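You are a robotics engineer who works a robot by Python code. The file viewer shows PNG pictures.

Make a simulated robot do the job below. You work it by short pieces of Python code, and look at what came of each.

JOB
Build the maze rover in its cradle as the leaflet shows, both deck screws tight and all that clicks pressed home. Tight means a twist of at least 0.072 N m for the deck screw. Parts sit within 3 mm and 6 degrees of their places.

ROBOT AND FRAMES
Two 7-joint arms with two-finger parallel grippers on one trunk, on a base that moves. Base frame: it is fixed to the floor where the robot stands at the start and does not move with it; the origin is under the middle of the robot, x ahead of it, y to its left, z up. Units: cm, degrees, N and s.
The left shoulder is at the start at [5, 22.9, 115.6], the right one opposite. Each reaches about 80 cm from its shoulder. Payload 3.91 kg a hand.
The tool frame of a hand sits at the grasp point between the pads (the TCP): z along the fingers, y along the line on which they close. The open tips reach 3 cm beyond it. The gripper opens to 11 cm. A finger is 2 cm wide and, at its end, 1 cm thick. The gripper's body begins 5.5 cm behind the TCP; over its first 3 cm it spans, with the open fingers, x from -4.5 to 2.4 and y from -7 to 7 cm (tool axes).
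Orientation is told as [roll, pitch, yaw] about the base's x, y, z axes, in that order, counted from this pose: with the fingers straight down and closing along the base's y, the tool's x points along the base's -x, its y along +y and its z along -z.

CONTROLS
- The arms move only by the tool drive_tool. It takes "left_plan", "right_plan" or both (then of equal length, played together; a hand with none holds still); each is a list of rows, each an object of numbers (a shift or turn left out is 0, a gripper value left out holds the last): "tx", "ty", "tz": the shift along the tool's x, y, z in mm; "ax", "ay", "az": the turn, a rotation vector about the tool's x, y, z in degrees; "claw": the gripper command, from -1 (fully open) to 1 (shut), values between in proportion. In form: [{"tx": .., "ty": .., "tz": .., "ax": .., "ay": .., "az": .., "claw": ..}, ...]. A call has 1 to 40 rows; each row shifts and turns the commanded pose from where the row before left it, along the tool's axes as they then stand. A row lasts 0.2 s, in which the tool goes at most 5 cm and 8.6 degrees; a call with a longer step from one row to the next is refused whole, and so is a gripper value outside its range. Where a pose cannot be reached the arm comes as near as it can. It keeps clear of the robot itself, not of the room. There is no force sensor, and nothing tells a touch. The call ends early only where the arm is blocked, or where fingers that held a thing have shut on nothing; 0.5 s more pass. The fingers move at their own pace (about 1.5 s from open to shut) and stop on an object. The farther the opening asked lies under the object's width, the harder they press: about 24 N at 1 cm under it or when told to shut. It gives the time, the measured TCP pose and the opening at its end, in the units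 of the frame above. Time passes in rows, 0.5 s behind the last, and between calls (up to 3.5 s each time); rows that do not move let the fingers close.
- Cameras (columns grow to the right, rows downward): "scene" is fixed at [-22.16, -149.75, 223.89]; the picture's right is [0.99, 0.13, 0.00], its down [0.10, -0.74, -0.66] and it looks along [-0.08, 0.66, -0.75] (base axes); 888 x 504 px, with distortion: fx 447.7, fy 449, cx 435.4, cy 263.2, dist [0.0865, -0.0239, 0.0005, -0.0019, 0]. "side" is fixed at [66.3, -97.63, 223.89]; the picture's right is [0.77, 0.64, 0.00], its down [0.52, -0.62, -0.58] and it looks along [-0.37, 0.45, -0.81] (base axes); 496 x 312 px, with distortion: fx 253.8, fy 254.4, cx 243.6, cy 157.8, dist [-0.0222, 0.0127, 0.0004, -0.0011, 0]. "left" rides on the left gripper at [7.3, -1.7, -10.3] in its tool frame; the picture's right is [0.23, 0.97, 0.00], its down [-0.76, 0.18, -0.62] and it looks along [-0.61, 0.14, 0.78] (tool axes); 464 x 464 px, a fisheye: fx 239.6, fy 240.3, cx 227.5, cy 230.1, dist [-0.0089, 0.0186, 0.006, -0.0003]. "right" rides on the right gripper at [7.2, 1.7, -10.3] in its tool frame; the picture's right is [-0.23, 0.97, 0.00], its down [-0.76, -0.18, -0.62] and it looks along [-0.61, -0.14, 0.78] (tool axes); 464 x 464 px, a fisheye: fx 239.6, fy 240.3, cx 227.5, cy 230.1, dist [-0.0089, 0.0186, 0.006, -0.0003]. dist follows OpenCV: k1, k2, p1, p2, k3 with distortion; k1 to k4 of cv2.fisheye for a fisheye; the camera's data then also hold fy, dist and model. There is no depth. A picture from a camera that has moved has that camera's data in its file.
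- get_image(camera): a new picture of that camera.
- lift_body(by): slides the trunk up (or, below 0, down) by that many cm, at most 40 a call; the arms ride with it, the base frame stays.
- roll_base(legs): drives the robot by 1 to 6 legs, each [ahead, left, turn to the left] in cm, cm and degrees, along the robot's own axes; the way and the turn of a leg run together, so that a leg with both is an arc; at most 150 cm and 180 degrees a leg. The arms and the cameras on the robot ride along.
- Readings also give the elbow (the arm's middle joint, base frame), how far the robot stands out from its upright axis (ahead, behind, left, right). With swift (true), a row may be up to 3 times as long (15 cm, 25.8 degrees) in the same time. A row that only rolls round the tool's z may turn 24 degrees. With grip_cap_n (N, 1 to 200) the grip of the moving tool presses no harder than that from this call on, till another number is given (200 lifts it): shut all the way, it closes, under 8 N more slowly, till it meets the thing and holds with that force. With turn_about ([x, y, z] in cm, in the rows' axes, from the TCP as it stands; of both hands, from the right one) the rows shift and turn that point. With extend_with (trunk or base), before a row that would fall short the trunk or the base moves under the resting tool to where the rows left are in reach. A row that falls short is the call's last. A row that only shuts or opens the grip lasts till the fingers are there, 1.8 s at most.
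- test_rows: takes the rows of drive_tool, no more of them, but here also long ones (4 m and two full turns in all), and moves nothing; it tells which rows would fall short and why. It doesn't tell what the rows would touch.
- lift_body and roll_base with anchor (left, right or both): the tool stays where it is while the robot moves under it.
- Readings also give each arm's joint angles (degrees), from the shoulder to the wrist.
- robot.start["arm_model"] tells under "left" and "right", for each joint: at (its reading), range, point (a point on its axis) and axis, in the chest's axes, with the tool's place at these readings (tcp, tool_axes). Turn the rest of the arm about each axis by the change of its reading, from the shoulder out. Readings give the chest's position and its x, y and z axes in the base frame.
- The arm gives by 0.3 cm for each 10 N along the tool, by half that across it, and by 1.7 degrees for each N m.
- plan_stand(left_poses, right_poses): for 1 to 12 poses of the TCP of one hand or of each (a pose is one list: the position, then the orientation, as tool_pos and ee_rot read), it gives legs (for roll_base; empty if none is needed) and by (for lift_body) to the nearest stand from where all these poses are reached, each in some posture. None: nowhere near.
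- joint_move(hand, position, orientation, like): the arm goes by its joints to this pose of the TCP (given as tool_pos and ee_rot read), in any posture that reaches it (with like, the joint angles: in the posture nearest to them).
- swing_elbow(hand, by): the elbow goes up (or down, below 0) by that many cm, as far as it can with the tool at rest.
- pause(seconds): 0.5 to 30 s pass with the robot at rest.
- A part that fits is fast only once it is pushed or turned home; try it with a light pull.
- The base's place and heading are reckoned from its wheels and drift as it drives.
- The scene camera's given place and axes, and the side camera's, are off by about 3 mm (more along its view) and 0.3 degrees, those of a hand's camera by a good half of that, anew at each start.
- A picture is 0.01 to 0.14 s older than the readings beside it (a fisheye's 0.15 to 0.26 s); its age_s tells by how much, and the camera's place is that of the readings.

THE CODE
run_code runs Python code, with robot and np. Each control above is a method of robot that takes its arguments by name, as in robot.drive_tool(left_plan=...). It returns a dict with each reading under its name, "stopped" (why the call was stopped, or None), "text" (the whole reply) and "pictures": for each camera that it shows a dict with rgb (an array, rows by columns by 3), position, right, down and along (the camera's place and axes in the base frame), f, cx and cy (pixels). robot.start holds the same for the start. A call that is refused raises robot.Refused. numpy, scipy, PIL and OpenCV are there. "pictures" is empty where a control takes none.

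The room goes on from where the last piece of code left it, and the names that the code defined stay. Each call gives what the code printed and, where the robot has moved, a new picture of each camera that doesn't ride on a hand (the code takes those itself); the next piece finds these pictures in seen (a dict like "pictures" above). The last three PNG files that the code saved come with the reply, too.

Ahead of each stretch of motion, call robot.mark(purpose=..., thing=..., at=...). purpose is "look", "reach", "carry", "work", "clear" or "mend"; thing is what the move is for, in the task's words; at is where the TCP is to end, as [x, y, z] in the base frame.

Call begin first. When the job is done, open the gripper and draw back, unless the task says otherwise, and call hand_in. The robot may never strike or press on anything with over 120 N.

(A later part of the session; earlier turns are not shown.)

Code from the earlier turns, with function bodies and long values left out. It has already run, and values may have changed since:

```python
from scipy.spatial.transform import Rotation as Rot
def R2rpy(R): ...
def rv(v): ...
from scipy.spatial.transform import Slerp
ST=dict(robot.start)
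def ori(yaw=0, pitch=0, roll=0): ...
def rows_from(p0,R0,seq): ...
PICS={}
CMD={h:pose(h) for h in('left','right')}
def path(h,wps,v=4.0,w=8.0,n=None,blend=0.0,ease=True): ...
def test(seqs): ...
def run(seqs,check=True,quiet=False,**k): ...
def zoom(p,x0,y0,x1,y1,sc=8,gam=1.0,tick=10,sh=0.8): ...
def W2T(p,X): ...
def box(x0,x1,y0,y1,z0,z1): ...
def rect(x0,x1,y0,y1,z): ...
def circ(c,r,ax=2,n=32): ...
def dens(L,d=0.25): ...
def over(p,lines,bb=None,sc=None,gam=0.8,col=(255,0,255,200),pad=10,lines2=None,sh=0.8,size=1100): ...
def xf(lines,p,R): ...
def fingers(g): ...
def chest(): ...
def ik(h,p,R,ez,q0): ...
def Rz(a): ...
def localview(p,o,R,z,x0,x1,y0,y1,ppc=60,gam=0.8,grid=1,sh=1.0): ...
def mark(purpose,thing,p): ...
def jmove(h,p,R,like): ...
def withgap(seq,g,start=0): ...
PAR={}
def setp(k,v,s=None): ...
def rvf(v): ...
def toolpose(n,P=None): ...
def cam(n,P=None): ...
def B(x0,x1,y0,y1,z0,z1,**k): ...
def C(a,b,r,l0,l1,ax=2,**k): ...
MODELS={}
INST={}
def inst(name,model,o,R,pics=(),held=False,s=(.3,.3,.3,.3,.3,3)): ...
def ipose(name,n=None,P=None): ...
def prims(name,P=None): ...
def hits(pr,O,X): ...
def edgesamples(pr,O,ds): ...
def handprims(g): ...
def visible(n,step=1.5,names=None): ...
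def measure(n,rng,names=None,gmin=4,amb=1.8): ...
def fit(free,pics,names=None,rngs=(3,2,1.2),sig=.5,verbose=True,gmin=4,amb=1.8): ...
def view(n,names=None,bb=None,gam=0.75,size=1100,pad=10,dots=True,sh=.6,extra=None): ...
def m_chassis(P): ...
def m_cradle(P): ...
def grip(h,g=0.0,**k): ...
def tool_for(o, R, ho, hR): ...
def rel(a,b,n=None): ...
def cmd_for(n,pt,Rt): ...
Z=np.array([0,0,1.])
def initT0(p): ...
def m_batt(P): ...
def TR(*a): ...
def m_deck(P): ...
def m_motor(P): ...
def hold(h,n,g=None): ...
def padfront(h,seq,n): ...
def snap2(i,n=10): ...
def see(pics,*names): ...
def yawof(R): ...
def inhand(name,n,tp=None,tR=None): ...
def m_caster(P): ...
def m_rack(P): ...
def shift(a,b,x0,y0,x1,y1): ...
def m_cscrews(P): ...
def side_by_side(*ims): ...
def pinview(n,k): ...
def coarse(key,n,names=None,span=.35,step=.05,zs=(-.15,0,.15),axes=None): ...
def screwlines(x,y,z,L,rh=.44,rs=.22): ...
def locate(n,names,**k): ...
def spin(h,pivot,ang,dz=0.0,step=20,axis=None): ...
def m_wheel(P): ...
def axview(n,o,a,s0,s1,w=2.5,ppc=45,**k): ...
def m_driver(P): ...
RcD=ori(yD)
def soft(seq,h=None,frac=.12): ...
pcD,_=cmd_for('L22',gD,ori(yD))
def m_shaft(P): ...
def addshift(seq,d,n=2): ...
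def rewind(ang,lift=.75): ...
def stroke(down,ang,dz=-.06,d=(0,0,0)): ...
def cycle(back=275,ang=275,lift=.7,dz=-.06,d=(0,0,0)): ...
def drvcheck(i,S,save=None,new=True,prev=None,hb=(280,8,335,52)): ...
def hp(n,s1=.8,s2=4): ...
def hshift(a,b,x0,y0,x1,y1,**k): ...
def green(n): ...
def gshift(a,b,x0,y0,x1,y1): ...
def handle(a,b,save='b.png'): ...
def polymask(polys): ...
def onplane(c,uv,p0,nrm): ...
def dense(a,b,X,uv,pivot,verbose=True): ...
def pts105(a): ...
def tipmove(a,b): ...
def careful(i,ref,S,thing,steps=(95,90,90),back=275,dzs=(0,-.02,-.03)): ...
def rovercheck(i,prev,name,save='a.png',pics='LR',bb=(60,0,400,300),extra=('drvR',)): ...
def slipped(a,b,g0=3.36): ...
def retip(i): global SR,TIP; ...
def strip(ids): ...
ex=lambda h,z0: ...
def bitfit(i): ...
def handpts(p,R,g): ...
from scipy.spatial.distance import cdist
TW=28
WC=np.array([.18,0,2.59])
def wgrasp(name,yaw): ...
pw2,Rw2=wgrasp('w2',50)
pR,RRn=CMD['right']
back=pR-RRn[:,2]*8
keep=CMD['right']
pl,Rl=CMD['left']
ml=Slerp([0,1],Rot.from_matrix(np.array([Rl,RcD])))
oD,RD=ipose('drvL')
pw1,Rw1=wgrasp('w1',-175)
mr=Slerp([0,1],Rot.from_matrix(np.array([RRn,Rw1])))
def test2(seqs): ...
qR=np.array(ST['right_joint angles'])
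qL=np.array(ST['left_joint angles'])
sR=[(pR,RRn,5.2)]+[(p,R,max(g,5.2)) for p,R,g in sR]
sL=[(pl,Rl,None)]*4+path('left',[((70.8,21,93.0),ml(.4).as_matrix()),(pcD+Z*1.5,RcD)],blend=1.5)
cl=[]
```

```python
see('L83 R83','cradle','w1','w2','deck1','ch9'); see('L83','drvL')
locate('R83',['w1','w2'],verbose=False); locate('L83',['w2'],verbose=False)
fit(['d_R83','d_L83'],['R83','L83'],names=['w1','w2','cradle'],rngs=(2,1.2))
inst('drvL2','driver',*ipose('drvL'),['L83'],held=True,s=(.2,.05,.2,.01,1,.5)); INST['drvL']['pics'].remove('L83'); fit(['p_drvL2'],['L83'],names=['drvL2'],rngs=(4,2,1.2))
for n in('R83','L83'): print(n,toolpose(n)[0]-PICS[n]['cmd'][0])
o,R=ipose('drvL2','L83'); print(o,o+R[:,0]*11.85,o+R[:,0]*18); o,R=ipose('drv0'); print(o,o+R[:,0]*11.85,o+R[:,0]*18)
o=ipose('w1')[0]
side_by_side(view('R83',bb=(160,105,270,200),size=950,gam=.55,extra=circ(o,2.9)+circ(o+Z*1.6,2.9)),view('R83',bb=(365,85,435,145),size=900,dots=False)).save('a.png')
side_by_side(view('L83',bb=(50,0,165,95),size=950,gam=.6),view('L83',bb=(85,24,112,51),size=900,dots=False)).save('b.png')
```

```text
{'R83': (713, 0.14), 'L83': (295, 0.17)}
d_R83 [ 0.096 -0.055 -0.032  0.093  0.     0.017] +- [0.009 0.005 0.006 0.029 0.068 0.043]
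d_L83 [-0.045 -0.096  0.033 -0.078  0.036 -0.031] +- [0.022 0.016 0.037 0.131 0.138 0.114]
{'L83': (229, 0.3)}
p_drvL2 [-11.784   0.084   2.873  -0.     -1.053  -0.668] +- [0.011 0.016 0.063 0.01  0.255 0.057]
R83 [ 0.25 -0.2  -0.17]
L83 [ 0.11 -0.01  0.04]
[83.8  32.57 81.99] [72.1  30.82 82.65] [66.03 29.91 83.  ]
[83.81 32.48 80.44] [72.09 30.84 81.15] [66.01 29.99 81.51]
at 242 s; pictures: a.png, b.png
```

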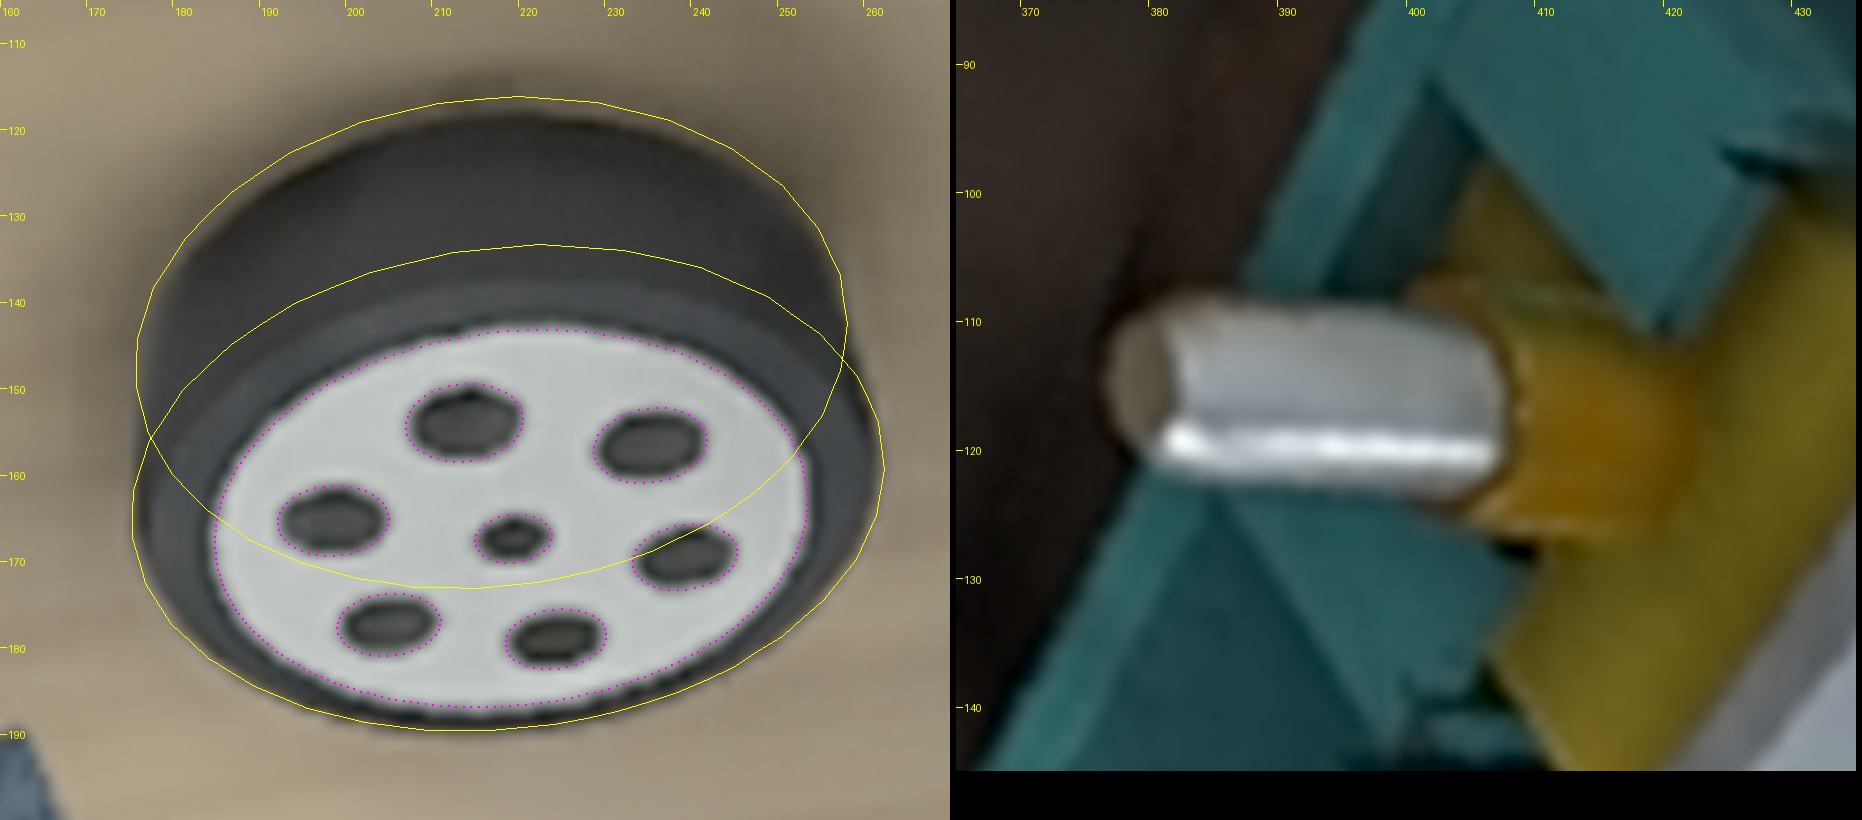

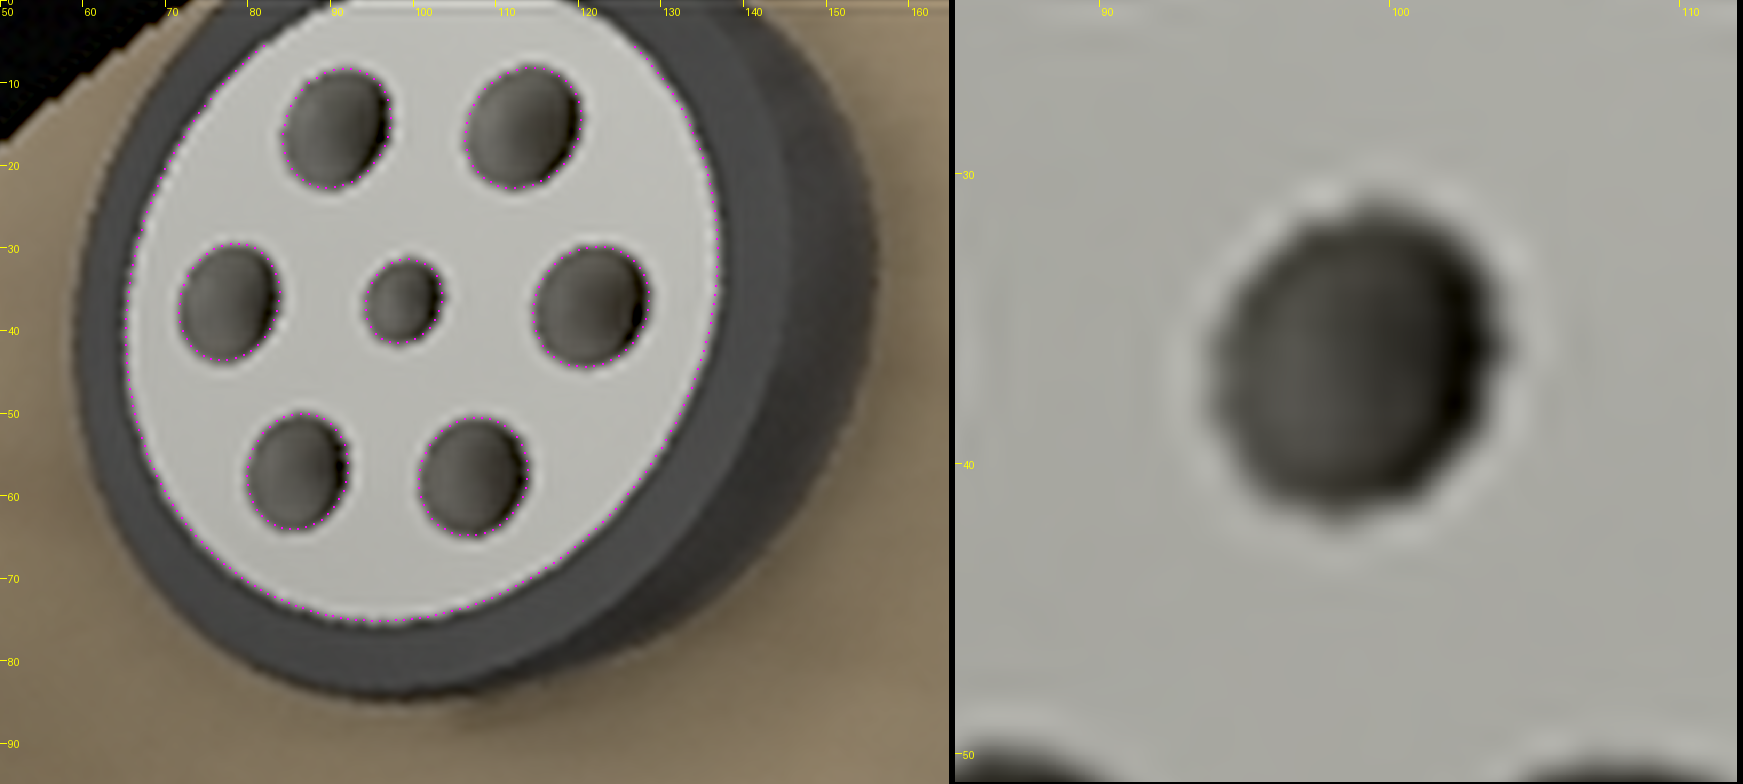

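```python
CMD['right']=(CMD['right'][0]+np.array([.22,-.18,-.15]),Rz(.2)@CMD['right'][1])
pw1,Rw1=wgrasp('w1',-174.8)
sR=path('right',[(pw1+Z*.02,Rw1,7.0)],n=4); sL=path('left',[(CMD['left'][0]-Z*1.5,RcD)],n=4)
mark('reach','wheel',pw1); run({'right':soft(sR),'left':soft(sL)},grip_cap_n=200)
run({'right':hold('right',1,0.),'left':hold('left',1,5.5)},check=False)
snap2(84,10)
side_by_side(*[zoom(PICS[n],40,0,420,330,2.4,.8) for n in('L84','R84')]).save('a.png')
```

```text
t=243.4 right at [67.24  7.66 83.35] rpy [   0.1  -28.2 -174.6] err [-0.03  0.07  0.15] rot [-0.11  0.19  0.25] gap 7.07 q [74.8, -6.3, -98.8, 61.2, -75.0, 90.0, 61.0] elbow [ 64.07 -17.86 107.39] chest z 115.67
t=243.4 left at [72.27 30.87 83.45] rpy [0.  0.1 8. ] err [ 0.23 -0.01  0.11] rot [-0.01  0.1   0.05] gap 2.67 q [76.1, 63.4, -97.3, 105.0, -101.4, 72.8, -127.7] elbow [ 50.65  49.21 111.54] chest z 115.67
t=244.5 right at [67.23  7.66 83.33] rpy [   0.2  -28.2 -174.7] err [-0.04  0.07  0.13] rot [-0.19  0.18  0.19] gap 5.7 q [74.8, -6.3, -98.9, 61.2, -75.0, 90.0, 61.0] elbow [ 64.07 -17.86 107.39] chest z 115.67
t=244.5 left at [72.24 30.88 83.43] rpy [0.  0.1 8. ] err [0.2  0.   0.09] rot [-0.01  0.1   0.05] gap 5.43 q [76.1, 63.4, -97.3, 105.0, -101.4, 72.8, -127.7] elbow [ 50.65  49.21 111.54] chest z 115.67
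at 245 s; pictures: scene, side, a.png
```

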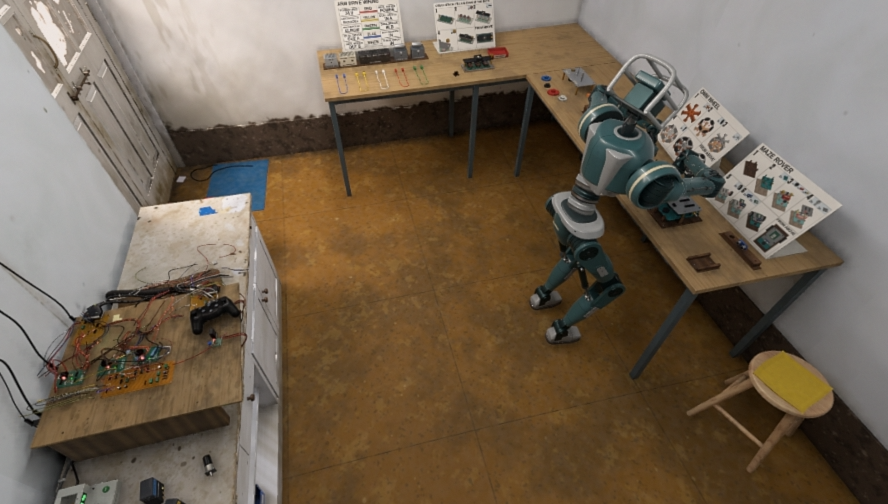

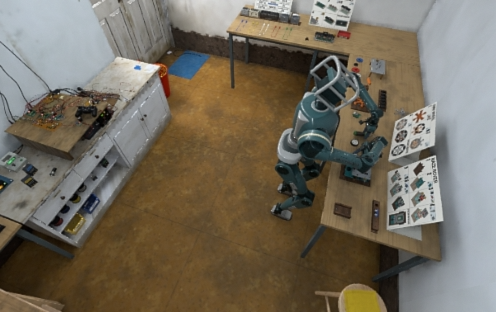

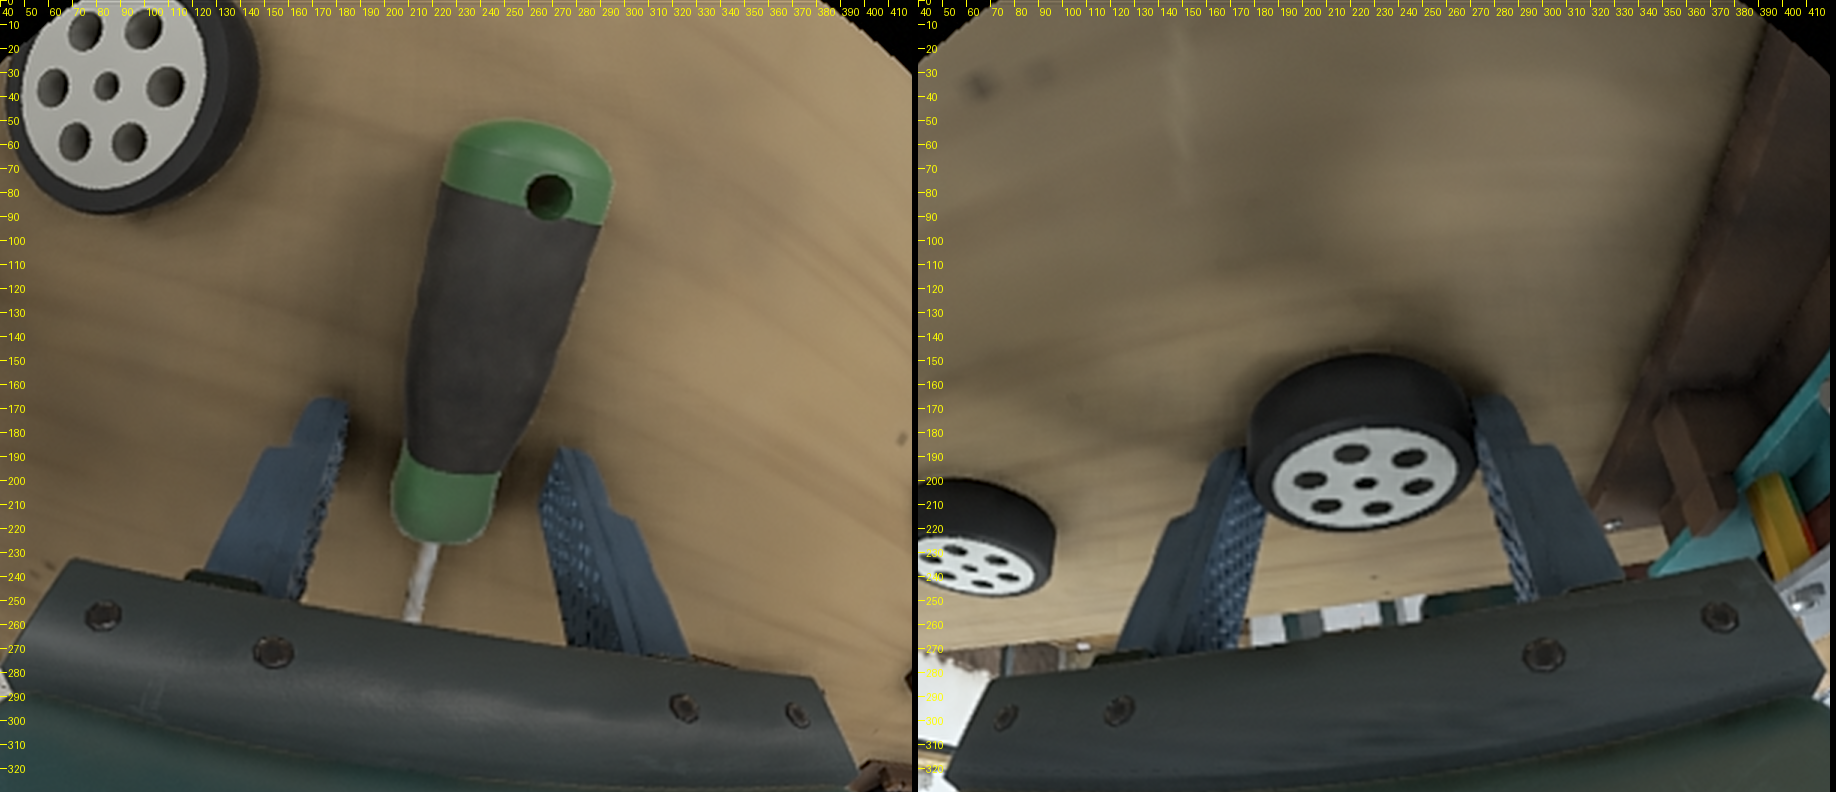

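```python
see('L84 R84','cradle','w2','deck1','ch9')
o,R=ipose('w1'); inst('w1b','wheel',o,R,['R84'],s=(.15,.15,.01,.3,.3,2))
locate('R84',['w2','w1b'],verbose=False); locate('L84',['w2'],verbose=False)
fit(['d_R84','p_w1b'],['R84'],names=['w1b','w2','cradle'],rngs=(3,2,1.2))
tp,tR=toolpose('R84'); o,R=ipose('w1b'); inst('w1H','wheel',tR.T@(o-tp),tR.T@R,[],held=True,s=(.04,.06,.04,.7,.7,1)); print(ipose('w1H'),tp-PICS['R84']['cmd'][0])
def m_mshaft(P):
    rc,lc,rs,ls=P['mshaft']; return [C(0,0,rc,0,lc),C(0,0,rs,lc,ls-.1,norim=(1,)),C(0,0,rs-.08,ls-.1,ls,norim=(-1,))]
MODELS['mshaft']=m_mshaft; setp('mshaft',[.4,.9,.28,2.25],(.03,.1,.03,.1))
od,Rd=ipose('deck1'); print(od,Rd)
inst('shL','mshaft',od+Rd@[4.6,5.0,-1.6],Rd@rv([-90.,0,0]),['R83','L80','L81','L82'],s=(.15,.15,.15,1,.01,1))
inst('shR','mshaft',od+Rd@[4.6,-5.0,-1.6],Rd@rv([90.,0,0]),['R80'],s=(.15,.15,.05,.3,.01,1))
see('L82','cradle','deck1'); see('L81','deck1')
for n in('L81','L82'): locate(n,['cradle'],verbose=False)
fit(['p_shL','mshaft'],['R83','L80'],names=['shL'],rngs=(3,2,1.2)); fit(['p_shR'],['R80'],names=['shR'],rngs=(2,1.2))
for k in('shL','shR'):
    o,R=ipose(k); t=o+R[:,2]*PAR['mshaft'][3]; print(k,'tip',t,'in deck',Rd.T@(t-od),R[:,2])
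side_by_side(view('R83',names=['shL'],size=600),view('L80',names=['shL'],size=600),view('R80',names=['shR'],size=600)).save('a.png')
```

```text
{'R84': (770, 0.13)}
d_R84 [ 0.072  0.018 -0.065  0.013 -0.045  0.01 ] +- [0.014 0.012 0.006 0.038 0.066 0.066]
p_w1b [66.164  7.564 79.919  0.14   0.143 -0.09 ] +- [0.02  0.011 0.008 0.126 0.123 0.226]
(array([ 0.56, -0.04,  3.5 ]), array([[-0.88,  0.02, -0.47],
       [ 0.02,  1.  ,  0.01],
       [ 0.47, -0.01, -0.88]])) [0.06 0.05 0.07]
[67.98 -6.72 86.57] [[ 1.    0.02  0.  ]
 [-0.02  1.   -0.  ]
 [-0.    0.    1.  ]]
{'R83': (79, 0.2), 'L80': (57, 0.14)}
p_shL [72.747 -1.82  85.014  0.28  -0.    -0.384] +- [0.011 0.02  0.014 0.532 0.01  0.425]
mshaft [0.425 0.996 0.276 2.193] +- [0.007 0.023 0.005 0.023]
{'R80': (23, 0.42)}
p_shR [ 72.446 -11.714  84.964  -0.008   0.     -0.087] +- [0.035 0.026 0.05  0.3   0.01  0.956]
shL tip [72.81  0.37 85.03] in deck [ 4.68  7.2  -1.55] [0.03 1.   0.01]
shR tip [ 72.4  -13.91  84.96] in deck [ 4.57 -7.09 -1.6 ] [-0.02 -1.   -0.  ]
at 245 s; pictures: a.png
```

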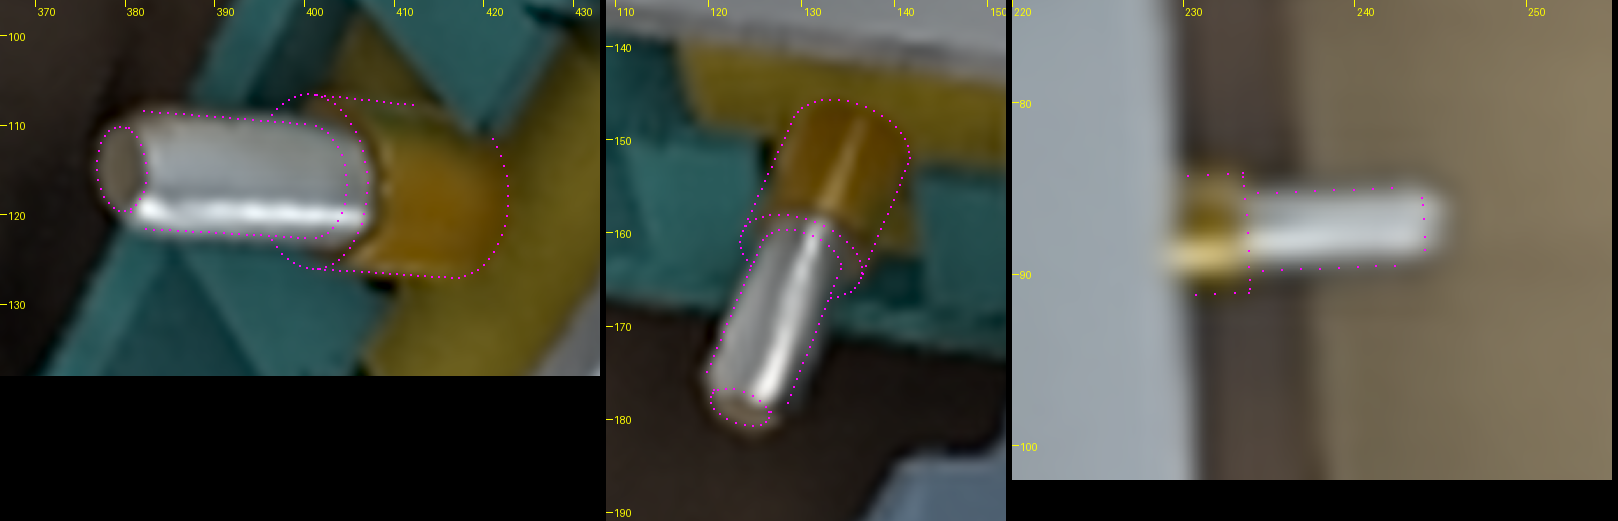

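```python
def wheel_tool(h,wH,sh,out,yaw):
    o,R=ipose(sh); a=R[:,2].copy(); a[2]=0; a/=np.linalg.norm(a); tip=o+R[:,2]*PAR['mshaft'][3]
    ow,Rw=ipose(wH); Rt=ori(yaw,-62); b=Rt@Rw[:,2]; ax=np.cross(b,a); Rt=rv(np.degrees(ax))@Rt
    return tip+a*out-Rt@ow,Rt,a
pRh,RRh,aR=wheel_tool('right','w1H','shR',3.3,-91); print(pRh,R2rpy(RRh))
BOX=dict(rover=((60.2,-12.2,80),(75.7,-1.2,87.45)),shafts=((72,-14,84.6),(73.1,.4,85.4)),cradle=((58,-13.3,79.9),(77.9,0,80.8)),rack=((78.3,-41,79.9),(82.3,-18,82.2)),sensor=((79.7,-35,82),(81.6,-30.2,84.5)),stand=((56,-41,79.9),(68,-30,82.5)),driver=((63.5,27.7,79.9),(74.5,33,83.2)),table=((51,-90,70),(130,90,79.92)))
def clear(P,skip=()):
    out={k:np.linalg.norm(np.maximum(np.maximum(np.array(a)-P,P-np.array(b)),0),axis=1).min() for k,(a,b) in BOX.items() if k not in skip}
    out['leaf']=((P-[87.6,0,83])@np.array([-.866,0,.5])).min(); k=min(out,key=out.get); return k,round(float(out[k]),1)
def wheelpts(wH):
    o,R=ipose(wH); return np.array([o+R@[2.9*np.cos(a),2.9*np.sin(a),z] for a in np.linspace(0,6.28,24) for z in(0,1.78)])
p0,R0=CMD['right']; mr=Slerp([0,1],Rot.from_matrix(np.array([R0,RRh]))); m=lambda t:mr(t).as_matrix()
sR=path('right',[(p0+[.2,-.3,5],m(.08)),((68.3,3,94.5),m(.3)),((70.7,-13.5,94.0),m(.68)),(pRh+[-.3,.8,3.5],m(.92)),(pRh,RRh)],blend=1.2,w=7.5)
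pw2,Rw2=wgrasp('w2',35); pl,Rl=CMD['left']; ml=Slerp([0,1],Rot.from_matrix(np.array([Rl,Rw2])))
sL=path('left',[(pl+Z*5.5,ml(.05).as_matrix(),5.5),(pl+[-2.5,-4,6.0],ml(.4).as_matrix(),6.5),(pw2+Z*3,Rw2,7.6)],blend=.8,n=len(sR))
for a,b in zip(sR,sL):
    HR=handpts(a[0],a[1],5.7); HL=handpts(b[0],b[1],b[2]); print(a[0].round(1),clear(HR),clear(a[0]+wheelpts('w1H')@a[1].T),clear(HL),round(cdist(HR,HL).min(),1))
print(test2({'right':sR,'left':sL}))
for ez in(103,108,112): print(ik('left',pw2,Rw2,ez,qL)[0])
```

```text
[ 72.26 -20.56  86.11] [ -0.    62.   -91.62]
[67.3  7.5 85.2] ('table', 2.0) ('table', 1.7) ('driver', 0.0) 8.8
[67.5  6.8 88.2] ('rover', 3.5) ('table', 4.3) ('driver', 0.0) 9.6
[67.8  5.7 90.5] ('rover', 2.7) ('rover', 4.2) ('driver', 0.7) 10.7
[68.   4.5 92.3] ('rover', 2.1) ('rover', 3.7) ('driver', 1.7) 12.2
[68.3  2.8 93.7] ('rover', 2.3) ('rover', 2.9) ('driver', 2.4) 13.9
[68.6  0.6 94.3] ('rover', 2.8) ('rover', 2.1) ('driver', 2.8) 16.0
[69.  -2.1 94.3] ('rover', 2.6) ('rover', 1.8) ('driver', 2.9) 18.0
[69.4 -4.9 94.3] ('rover', 2.5) ('rover', 1.7) ('driver', 2.9) 19.8
[69.9 -7.7 94.2] ('rover', 2.4) ('rover', 1.6) ('driver', 2.7) 21.5
[ 70.3 -10.5  94.1] ('rover', 2.4) ('rover', 1.5) ('driver', 2.4) 23.3
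[ 70.6 -12.9  93.7] ('rover', 2.6) ('rover', 1.2) ('driver', 2.0) 24.8
[ 71.  -15.   92.9] ('rover', 3.1) ('rover', 1.0) ('driver', 1.6) 26.1
[ 71.4 -16.7  91.7] ('rover', 3.0) ('rover', 1.7) ('driver', 1.2) 27.1
[ 71.7 -18.3  90.5] ('rover', 3.5) ('shafts', 1.8) ('driver', 1.4) 28.0
[ 72.  -19.7  88.7] ('rover', 4.0) ('shafts', 2.7) ('driver', 1.6) 28.8
[ 72.2 -20.3  87.1] ('sensor', 2.9) ('table', 3.0) ('driver', 1.9) 29.2
[ 72.3 -20.6  86.1] ('sensor', 1.8) ('table', 2.1) ('driver', 2.1) 29.4
every row is in reach
[  54.83   48.63  -90.08  132.39 -149.36  100.51  -60.93]
[  71.76   46.78 -108.21  132.39 -143.31   93.92  -50.98]
[  83.64   42.91 -121.06  132.39 -139.34   87.95  -43.55]
at 245 s; pictures: scene, side
```

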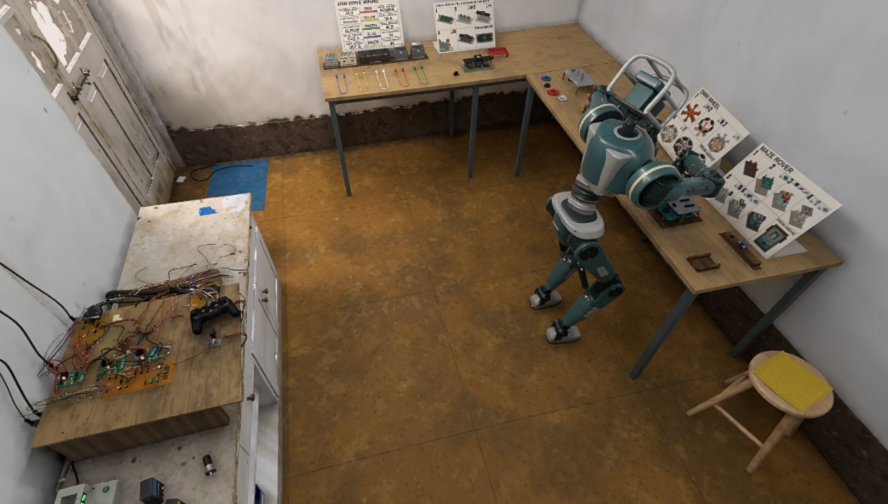

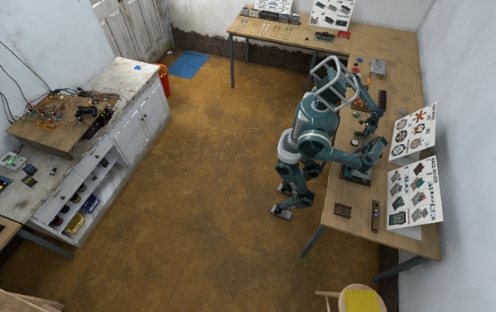

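```python
sR=path('right',[(p0+[.2,-.3,5],m(.08)),((68.3,3,95.5),m(.3)),((70.7,-14.5,95.2),m(.68)),(pRh+[-.3,.5,4.0],m(.92)),(pRh,RRh)],blend=1.2,w=7.5)
sL=path('left',[(pl+Z*5.5,ml(.05).as_matrix(),5.5),(pl+[-4,-6.5,6.0],ml(.55).as_matrix(),6.5),(pw2+Z*3,Rw2,7.6)],blend=.8,n=len(sR))
print([ (clear(a[0]+wheelpts('w1H')@a[1].T)[1],clear(handpts(b[0],b[1],b[2]))[1]) for a,b in zip(sR,sL)])
mark('carry','wheel',pRh); run({'right':soft(sR)+[sR[-1]],'left':soft(sL)+[sL[-1]]})
snap2(85,12)
side_by_side(*[zoom(PICS[n],40,0,420,330,2.4,.8) for n in('L85','R85')]).save('a.png')
```

```text
[(1.7, 0.0), (4.5, 0.0), (4.3, 0.7), (3.8, 1.7), (3.4, 2.4), (3.0, 2.7), (2.9, 2.8), (2.8, 2.9), (2.7, 2.9), (2.6, 2.8), (2.3, 2.6), (2.3, 2.2), (2.6, 1.8), (2.5, 1.8), (2.9, 1.8), (3.2, 2.0), (2.1, 2.1)]
t=248.4 right at [ 72.16 -20.49  86.24] rpy [  0.4  61.8 -91.4] err [-0.11  0.07  0.13] rot [-0.2  -0.18 -0.13] gap 5.7 q [45.6, 62.6, -69.0, 93.6, -43.5, 54.1, -92.3] elbow [ 46.02 -49.86 104.81] chest z 115.69
t=248.4 left at [64.33 20.2  86.04] rpy [ -0.2 -27.9  35.3] err [-0.08  0.08 -0.14] rot [-0.2  -0.02  0.21] gap 7.58 q [72.2, 48.6, -102.9, 135.6, -139.7, 97.5, -53.2] elbow [ 56.24  44.6  108.36] chest z 115.69
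at 248 s; pictures: scene, side, a.png
```

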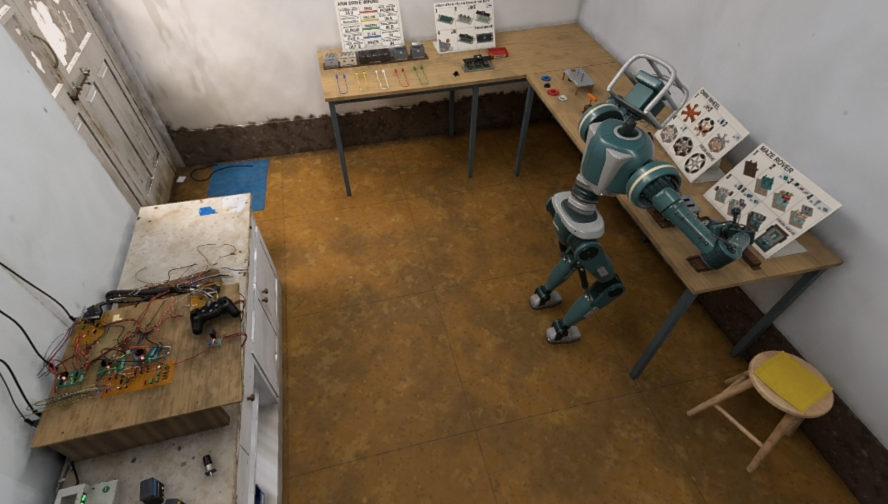

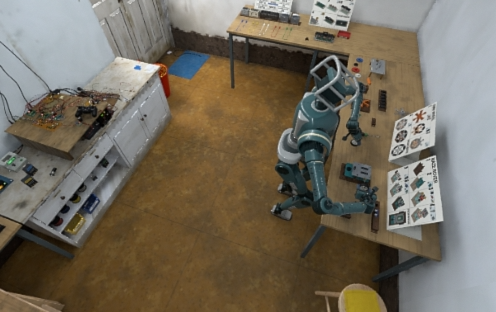

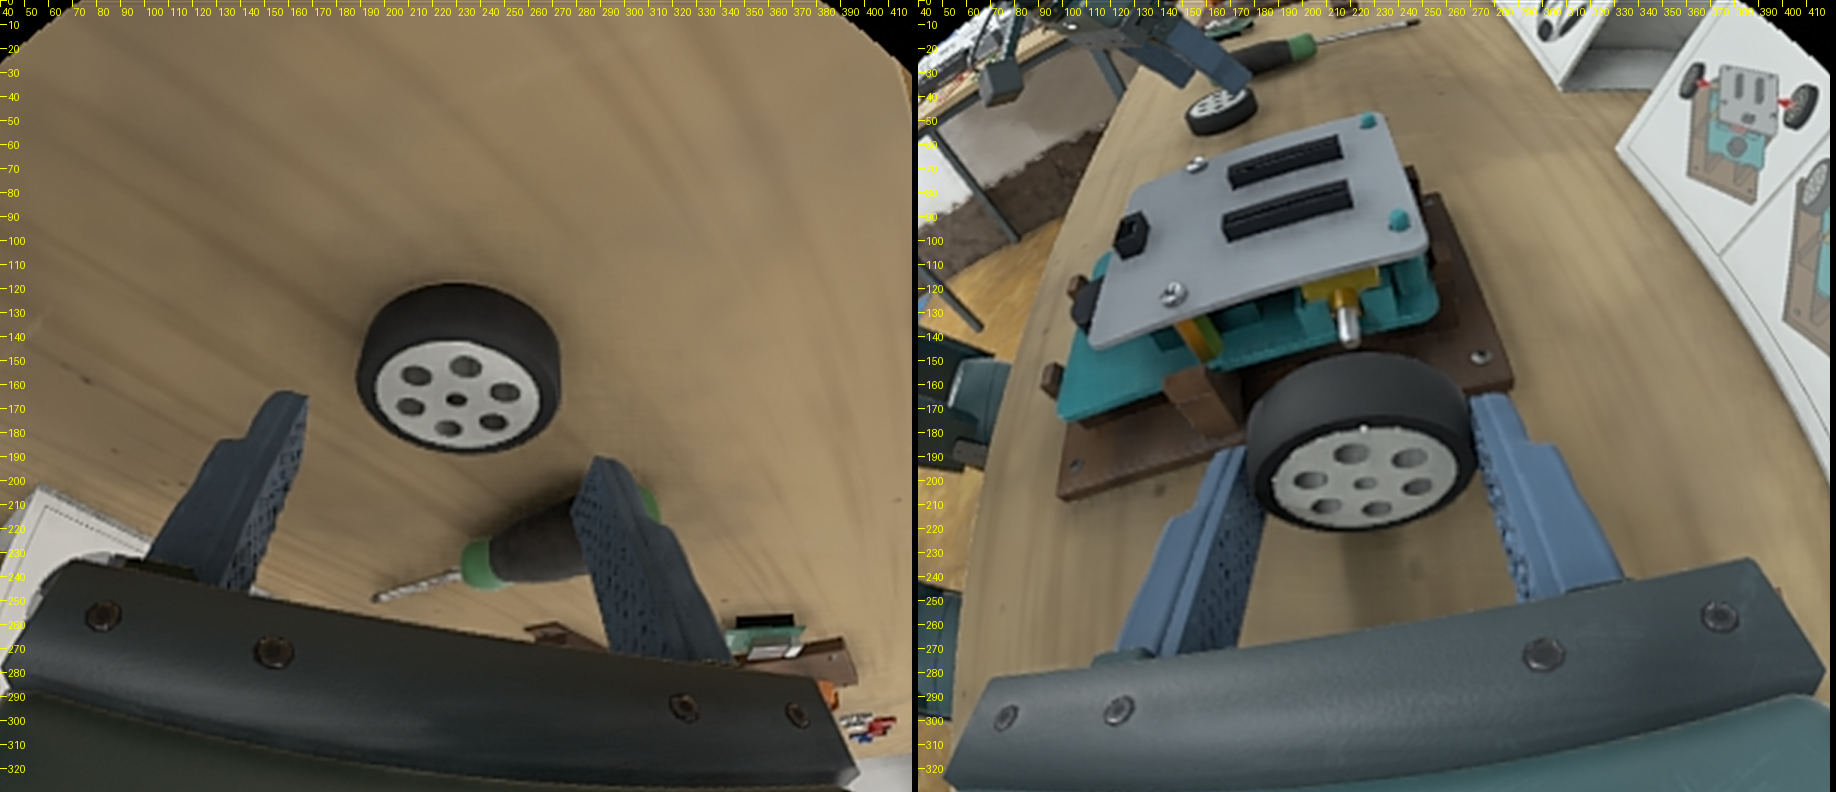

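```python
see('R85','cradle','deck1','ch9','shR','w1H','w2'); see('L85','w2')
PAR['p_ch9'][:]=[68.0,-6.68,83.42,0,0,-.8]
locate('R85',['cradle','deck1'],verbose=False); locate('L85',['w2'],verbose=False)
fit(['d_R85','d_R80','d_L80','p_deck1','p_ch9'],['R85','R80','L80'],names=['cradle','deck1','ch9','w2','w1'],rngs=(2,1.2))
setp('p_shR',np.r_[PAR['p_shR'][:2],85.0,0,0,0],(.15,.15,.04,.5,.01,1))
fit(['p_shR','p_w1H'],['R85','R80'],names=['shR','w1H'],rngs=(2,1.2))
def wheelerr(wH,sh,n):
    o,R=ipose(sh); tip=o+R[:,2]*PAR['mshaft'][3]; ow,Rw=ipose(wH,n); a=R[:,2]; out=(ow-tip)@a
    print(n,'tip',tip,a,'wheel',ow,Rw[:,2],'out',round(out,2),'lateral',ow-tip-a*out,'true-cmd',toolpose(n)[0]-PICS[n]['cmd'][0]); return tip,ow
wheelerr('w1H','shR','R85'); print(toolpose('L85')[0]-PICS['L85']['cmd'][0])
side_by_side(view('R85',bb=(150,90,290,230),size=1000),view('R85',names=['shR'],size=800)).save('a.png')
```

```text
{'R85': (1321, 0.19), 'R80': (710, 0.14), 'L80': (1405, 0.2)}
d_R85 [ 0.039 -0.064  0.075 -0.163  0.43  -0.257] +- [0.013 0.01  0.015 0.048 0.042 0.042]
d_R80 [ 0.037  0.015 -0.196 -0.141 -0.009  0.047] +- [0.028 0.024 0.019 0.061 0.073 0.038]
d_L80 [ 0.037  0.045  0.012  0.056 -0.03   0.088] +- [0.009 0.006 0.01  0.049 0.041 0.045]
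p_deck1 [67.978 -6.739 86.57   0.101  0.025 -0.678] +- [0.006 0.006 0.006 0.05  0.045 0.046]
p_ch9 [68.002 -6.689 83.403  0.003  0.002 -0.75 ] +- [0.006 0.007 0.006 0.02  0.019 0.049]
{'R85': (388, 0.14), 'R80': (22, 0.5)}
p_shR [ 72.499 -11.785  84.947   0.197  -0.      0.149] +- [0.017 0.024 0.026 0.458 0.01  0.64 ]
p_w1H [ 0.55  -0.038  3.507  0.061 -0.309 -0.003] +- [0.014 0.006 0.02  0.18  0.131 0.182]
R85 tip [ 72.46 -13.98  84.94] [-0.02 -1.   -0.  ] wheel [ 72.28 -17.24  85.15] [-0.03 -1.    0.01] out 3.26 lateral [-0.11  0.    0.23] true-cmd [-0.06 -0.02  0.22]
[-0.08 -0.02 -0.12]
at 248 s; pictures: a.png
```

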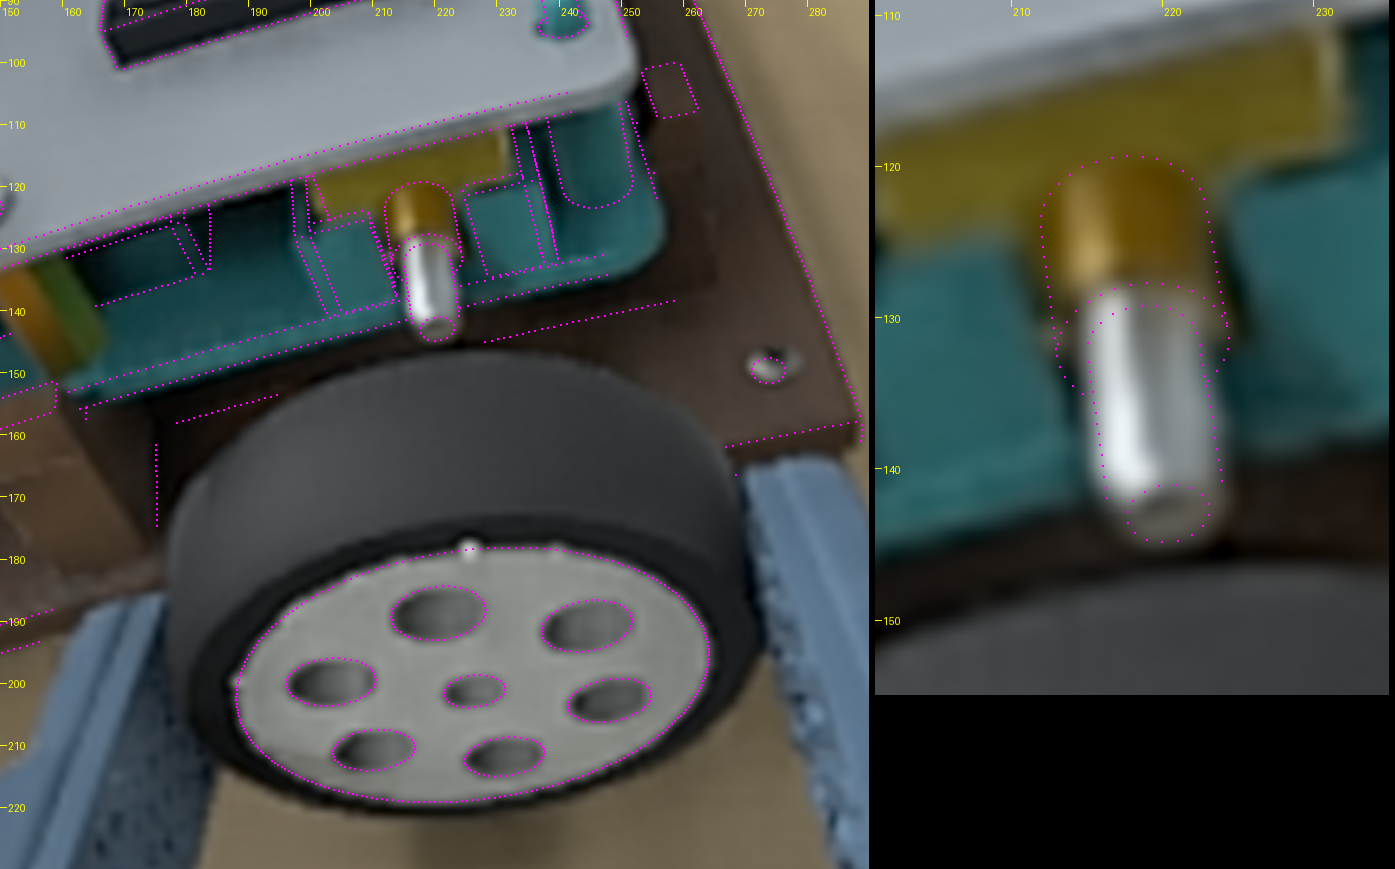

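```python
p,R=CMD['right']; aR=np.array([-.022,-1,0]); 
sR=path('right',[(p-aR*1.2+[.1,0,-.19],R),(p-aR*2.93+[.1,0,-.19],R)],n=4)
sL=path('left',[(pw2+[.06,.02,.12],Rw2,7.0)],n=4)
mark('reach','wheel',sL[-1][0]); run({'right':soft(sR),'left':soft(sL)})
grip('left',0)
snap2(86,12); see('R86','cradle','deck1','ch9','shR','w1H'); locate('R86',['cradle','deck1'],verbose=False); fit(['d_R86'],['R86'],names=['cradle','deck1','ch9'],rngs=(2,1.2)); wheelerr('w1H','shR','R86')
o,R=ipose('w2'); inst('w2b','wheel',o,R,['L86','R86'],s=(.15,.15,.01,.3,.3,2))
locate('L86',['w2b'],verbose=False); fit(['d_L86','p_w2b'],['L86','R86'],names=['w2b'],rngs=(2,1.2))
tp,tR=toolpose('L86'); o,R=ipose('w2b'); inst('w2H','wheel',tR.T@(o-tp),tR.T@R,[],held=True,s=(.04,.06,.04,.7,.7,1)); print(ipose('w2H'),tp-PICS['L86']['cmd'][0])
side_by_side(view('L86',bb=(100,60,380,300),size=900),view('R86',bb=(80,0,340,250),size=900)).save('a.png')
```

```text
t=249.7 right at [ 72.19 -17.64  86.  ] rpy [  0.3  61.8 -91.6] err [-0.23 -0.01  0.08] rot [-0.2  -0.14 -0.25] gap 5.7 q [46.2, 59.8, -70.1, 95.4, -46.4, 50.6, -88.7] elbow [ 47.15 -49.07 104.32] chest z 115.69
t=249.7 left at [64.51 20.07 83.14] rpy [ -0.2 -28.   35.2] err [ 0.03 -0.07 -0.16] rot [-0.14 -0.1   0.11] gap 6.99 q [69.2, 47.5, -105.3, 132.2, -144.0, 94.8, -52.7] elbow [ 55.83  44.36 107.21] chest z 115.69
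t=250.8 left at [64.5  20.08 83.13] rpy [ -0.1 -28.   35.2] err [ 0.03 -0.06 -0.17] rot [-0.07 -0.05  0.15] gap 5.63 q [69.2, 47.5, -105.3, 132.2, -144.0, 94.8, -52.7] elbow [ 55.83  44.36 107.21] chest z 115.69
{'R86': (1257, 0.18)}
d_R86 [ 0.027 -0.056  0.053 -0.052 -0.133 -0.073] +- [0.007 0.007 0.009 0.038 0.03  0.036]
R86 tip [ 72.46 -13.98  84.94] [-0.02 -1.   -0.  ] wheel [ 72.3  -14.4   84.88] [-0.03 -1.    0.01] out 0.42 lateral [-0.15  0.   -0.06] true-cmd [-0.2  -0.11  0.13]
{'L86': (348, 0.11), 'R86': (12, 0.13)}
d_L86 [ 0.011  0.007  0.023 -0.021  0.042 -0.004] +- [0.04  0.057 0.017 0.144 0.143 0.159]
p_w2b [65.391 20.66  79.922  0.123 -0.157  0.381] +- [0.038 0.058 0.01  0.173 0.17  0.267]
(array([ 0.59, -0.03,  3.36]), array([[-0.41,  0.78, -0.47],
       [ 0.89,  0.46, -0.  ],
       [ 0.21, -0.41, -0.89]])) [ 0.04 -0.07 -0.14]
at 251 s; pictures: scene, side, a.png
```

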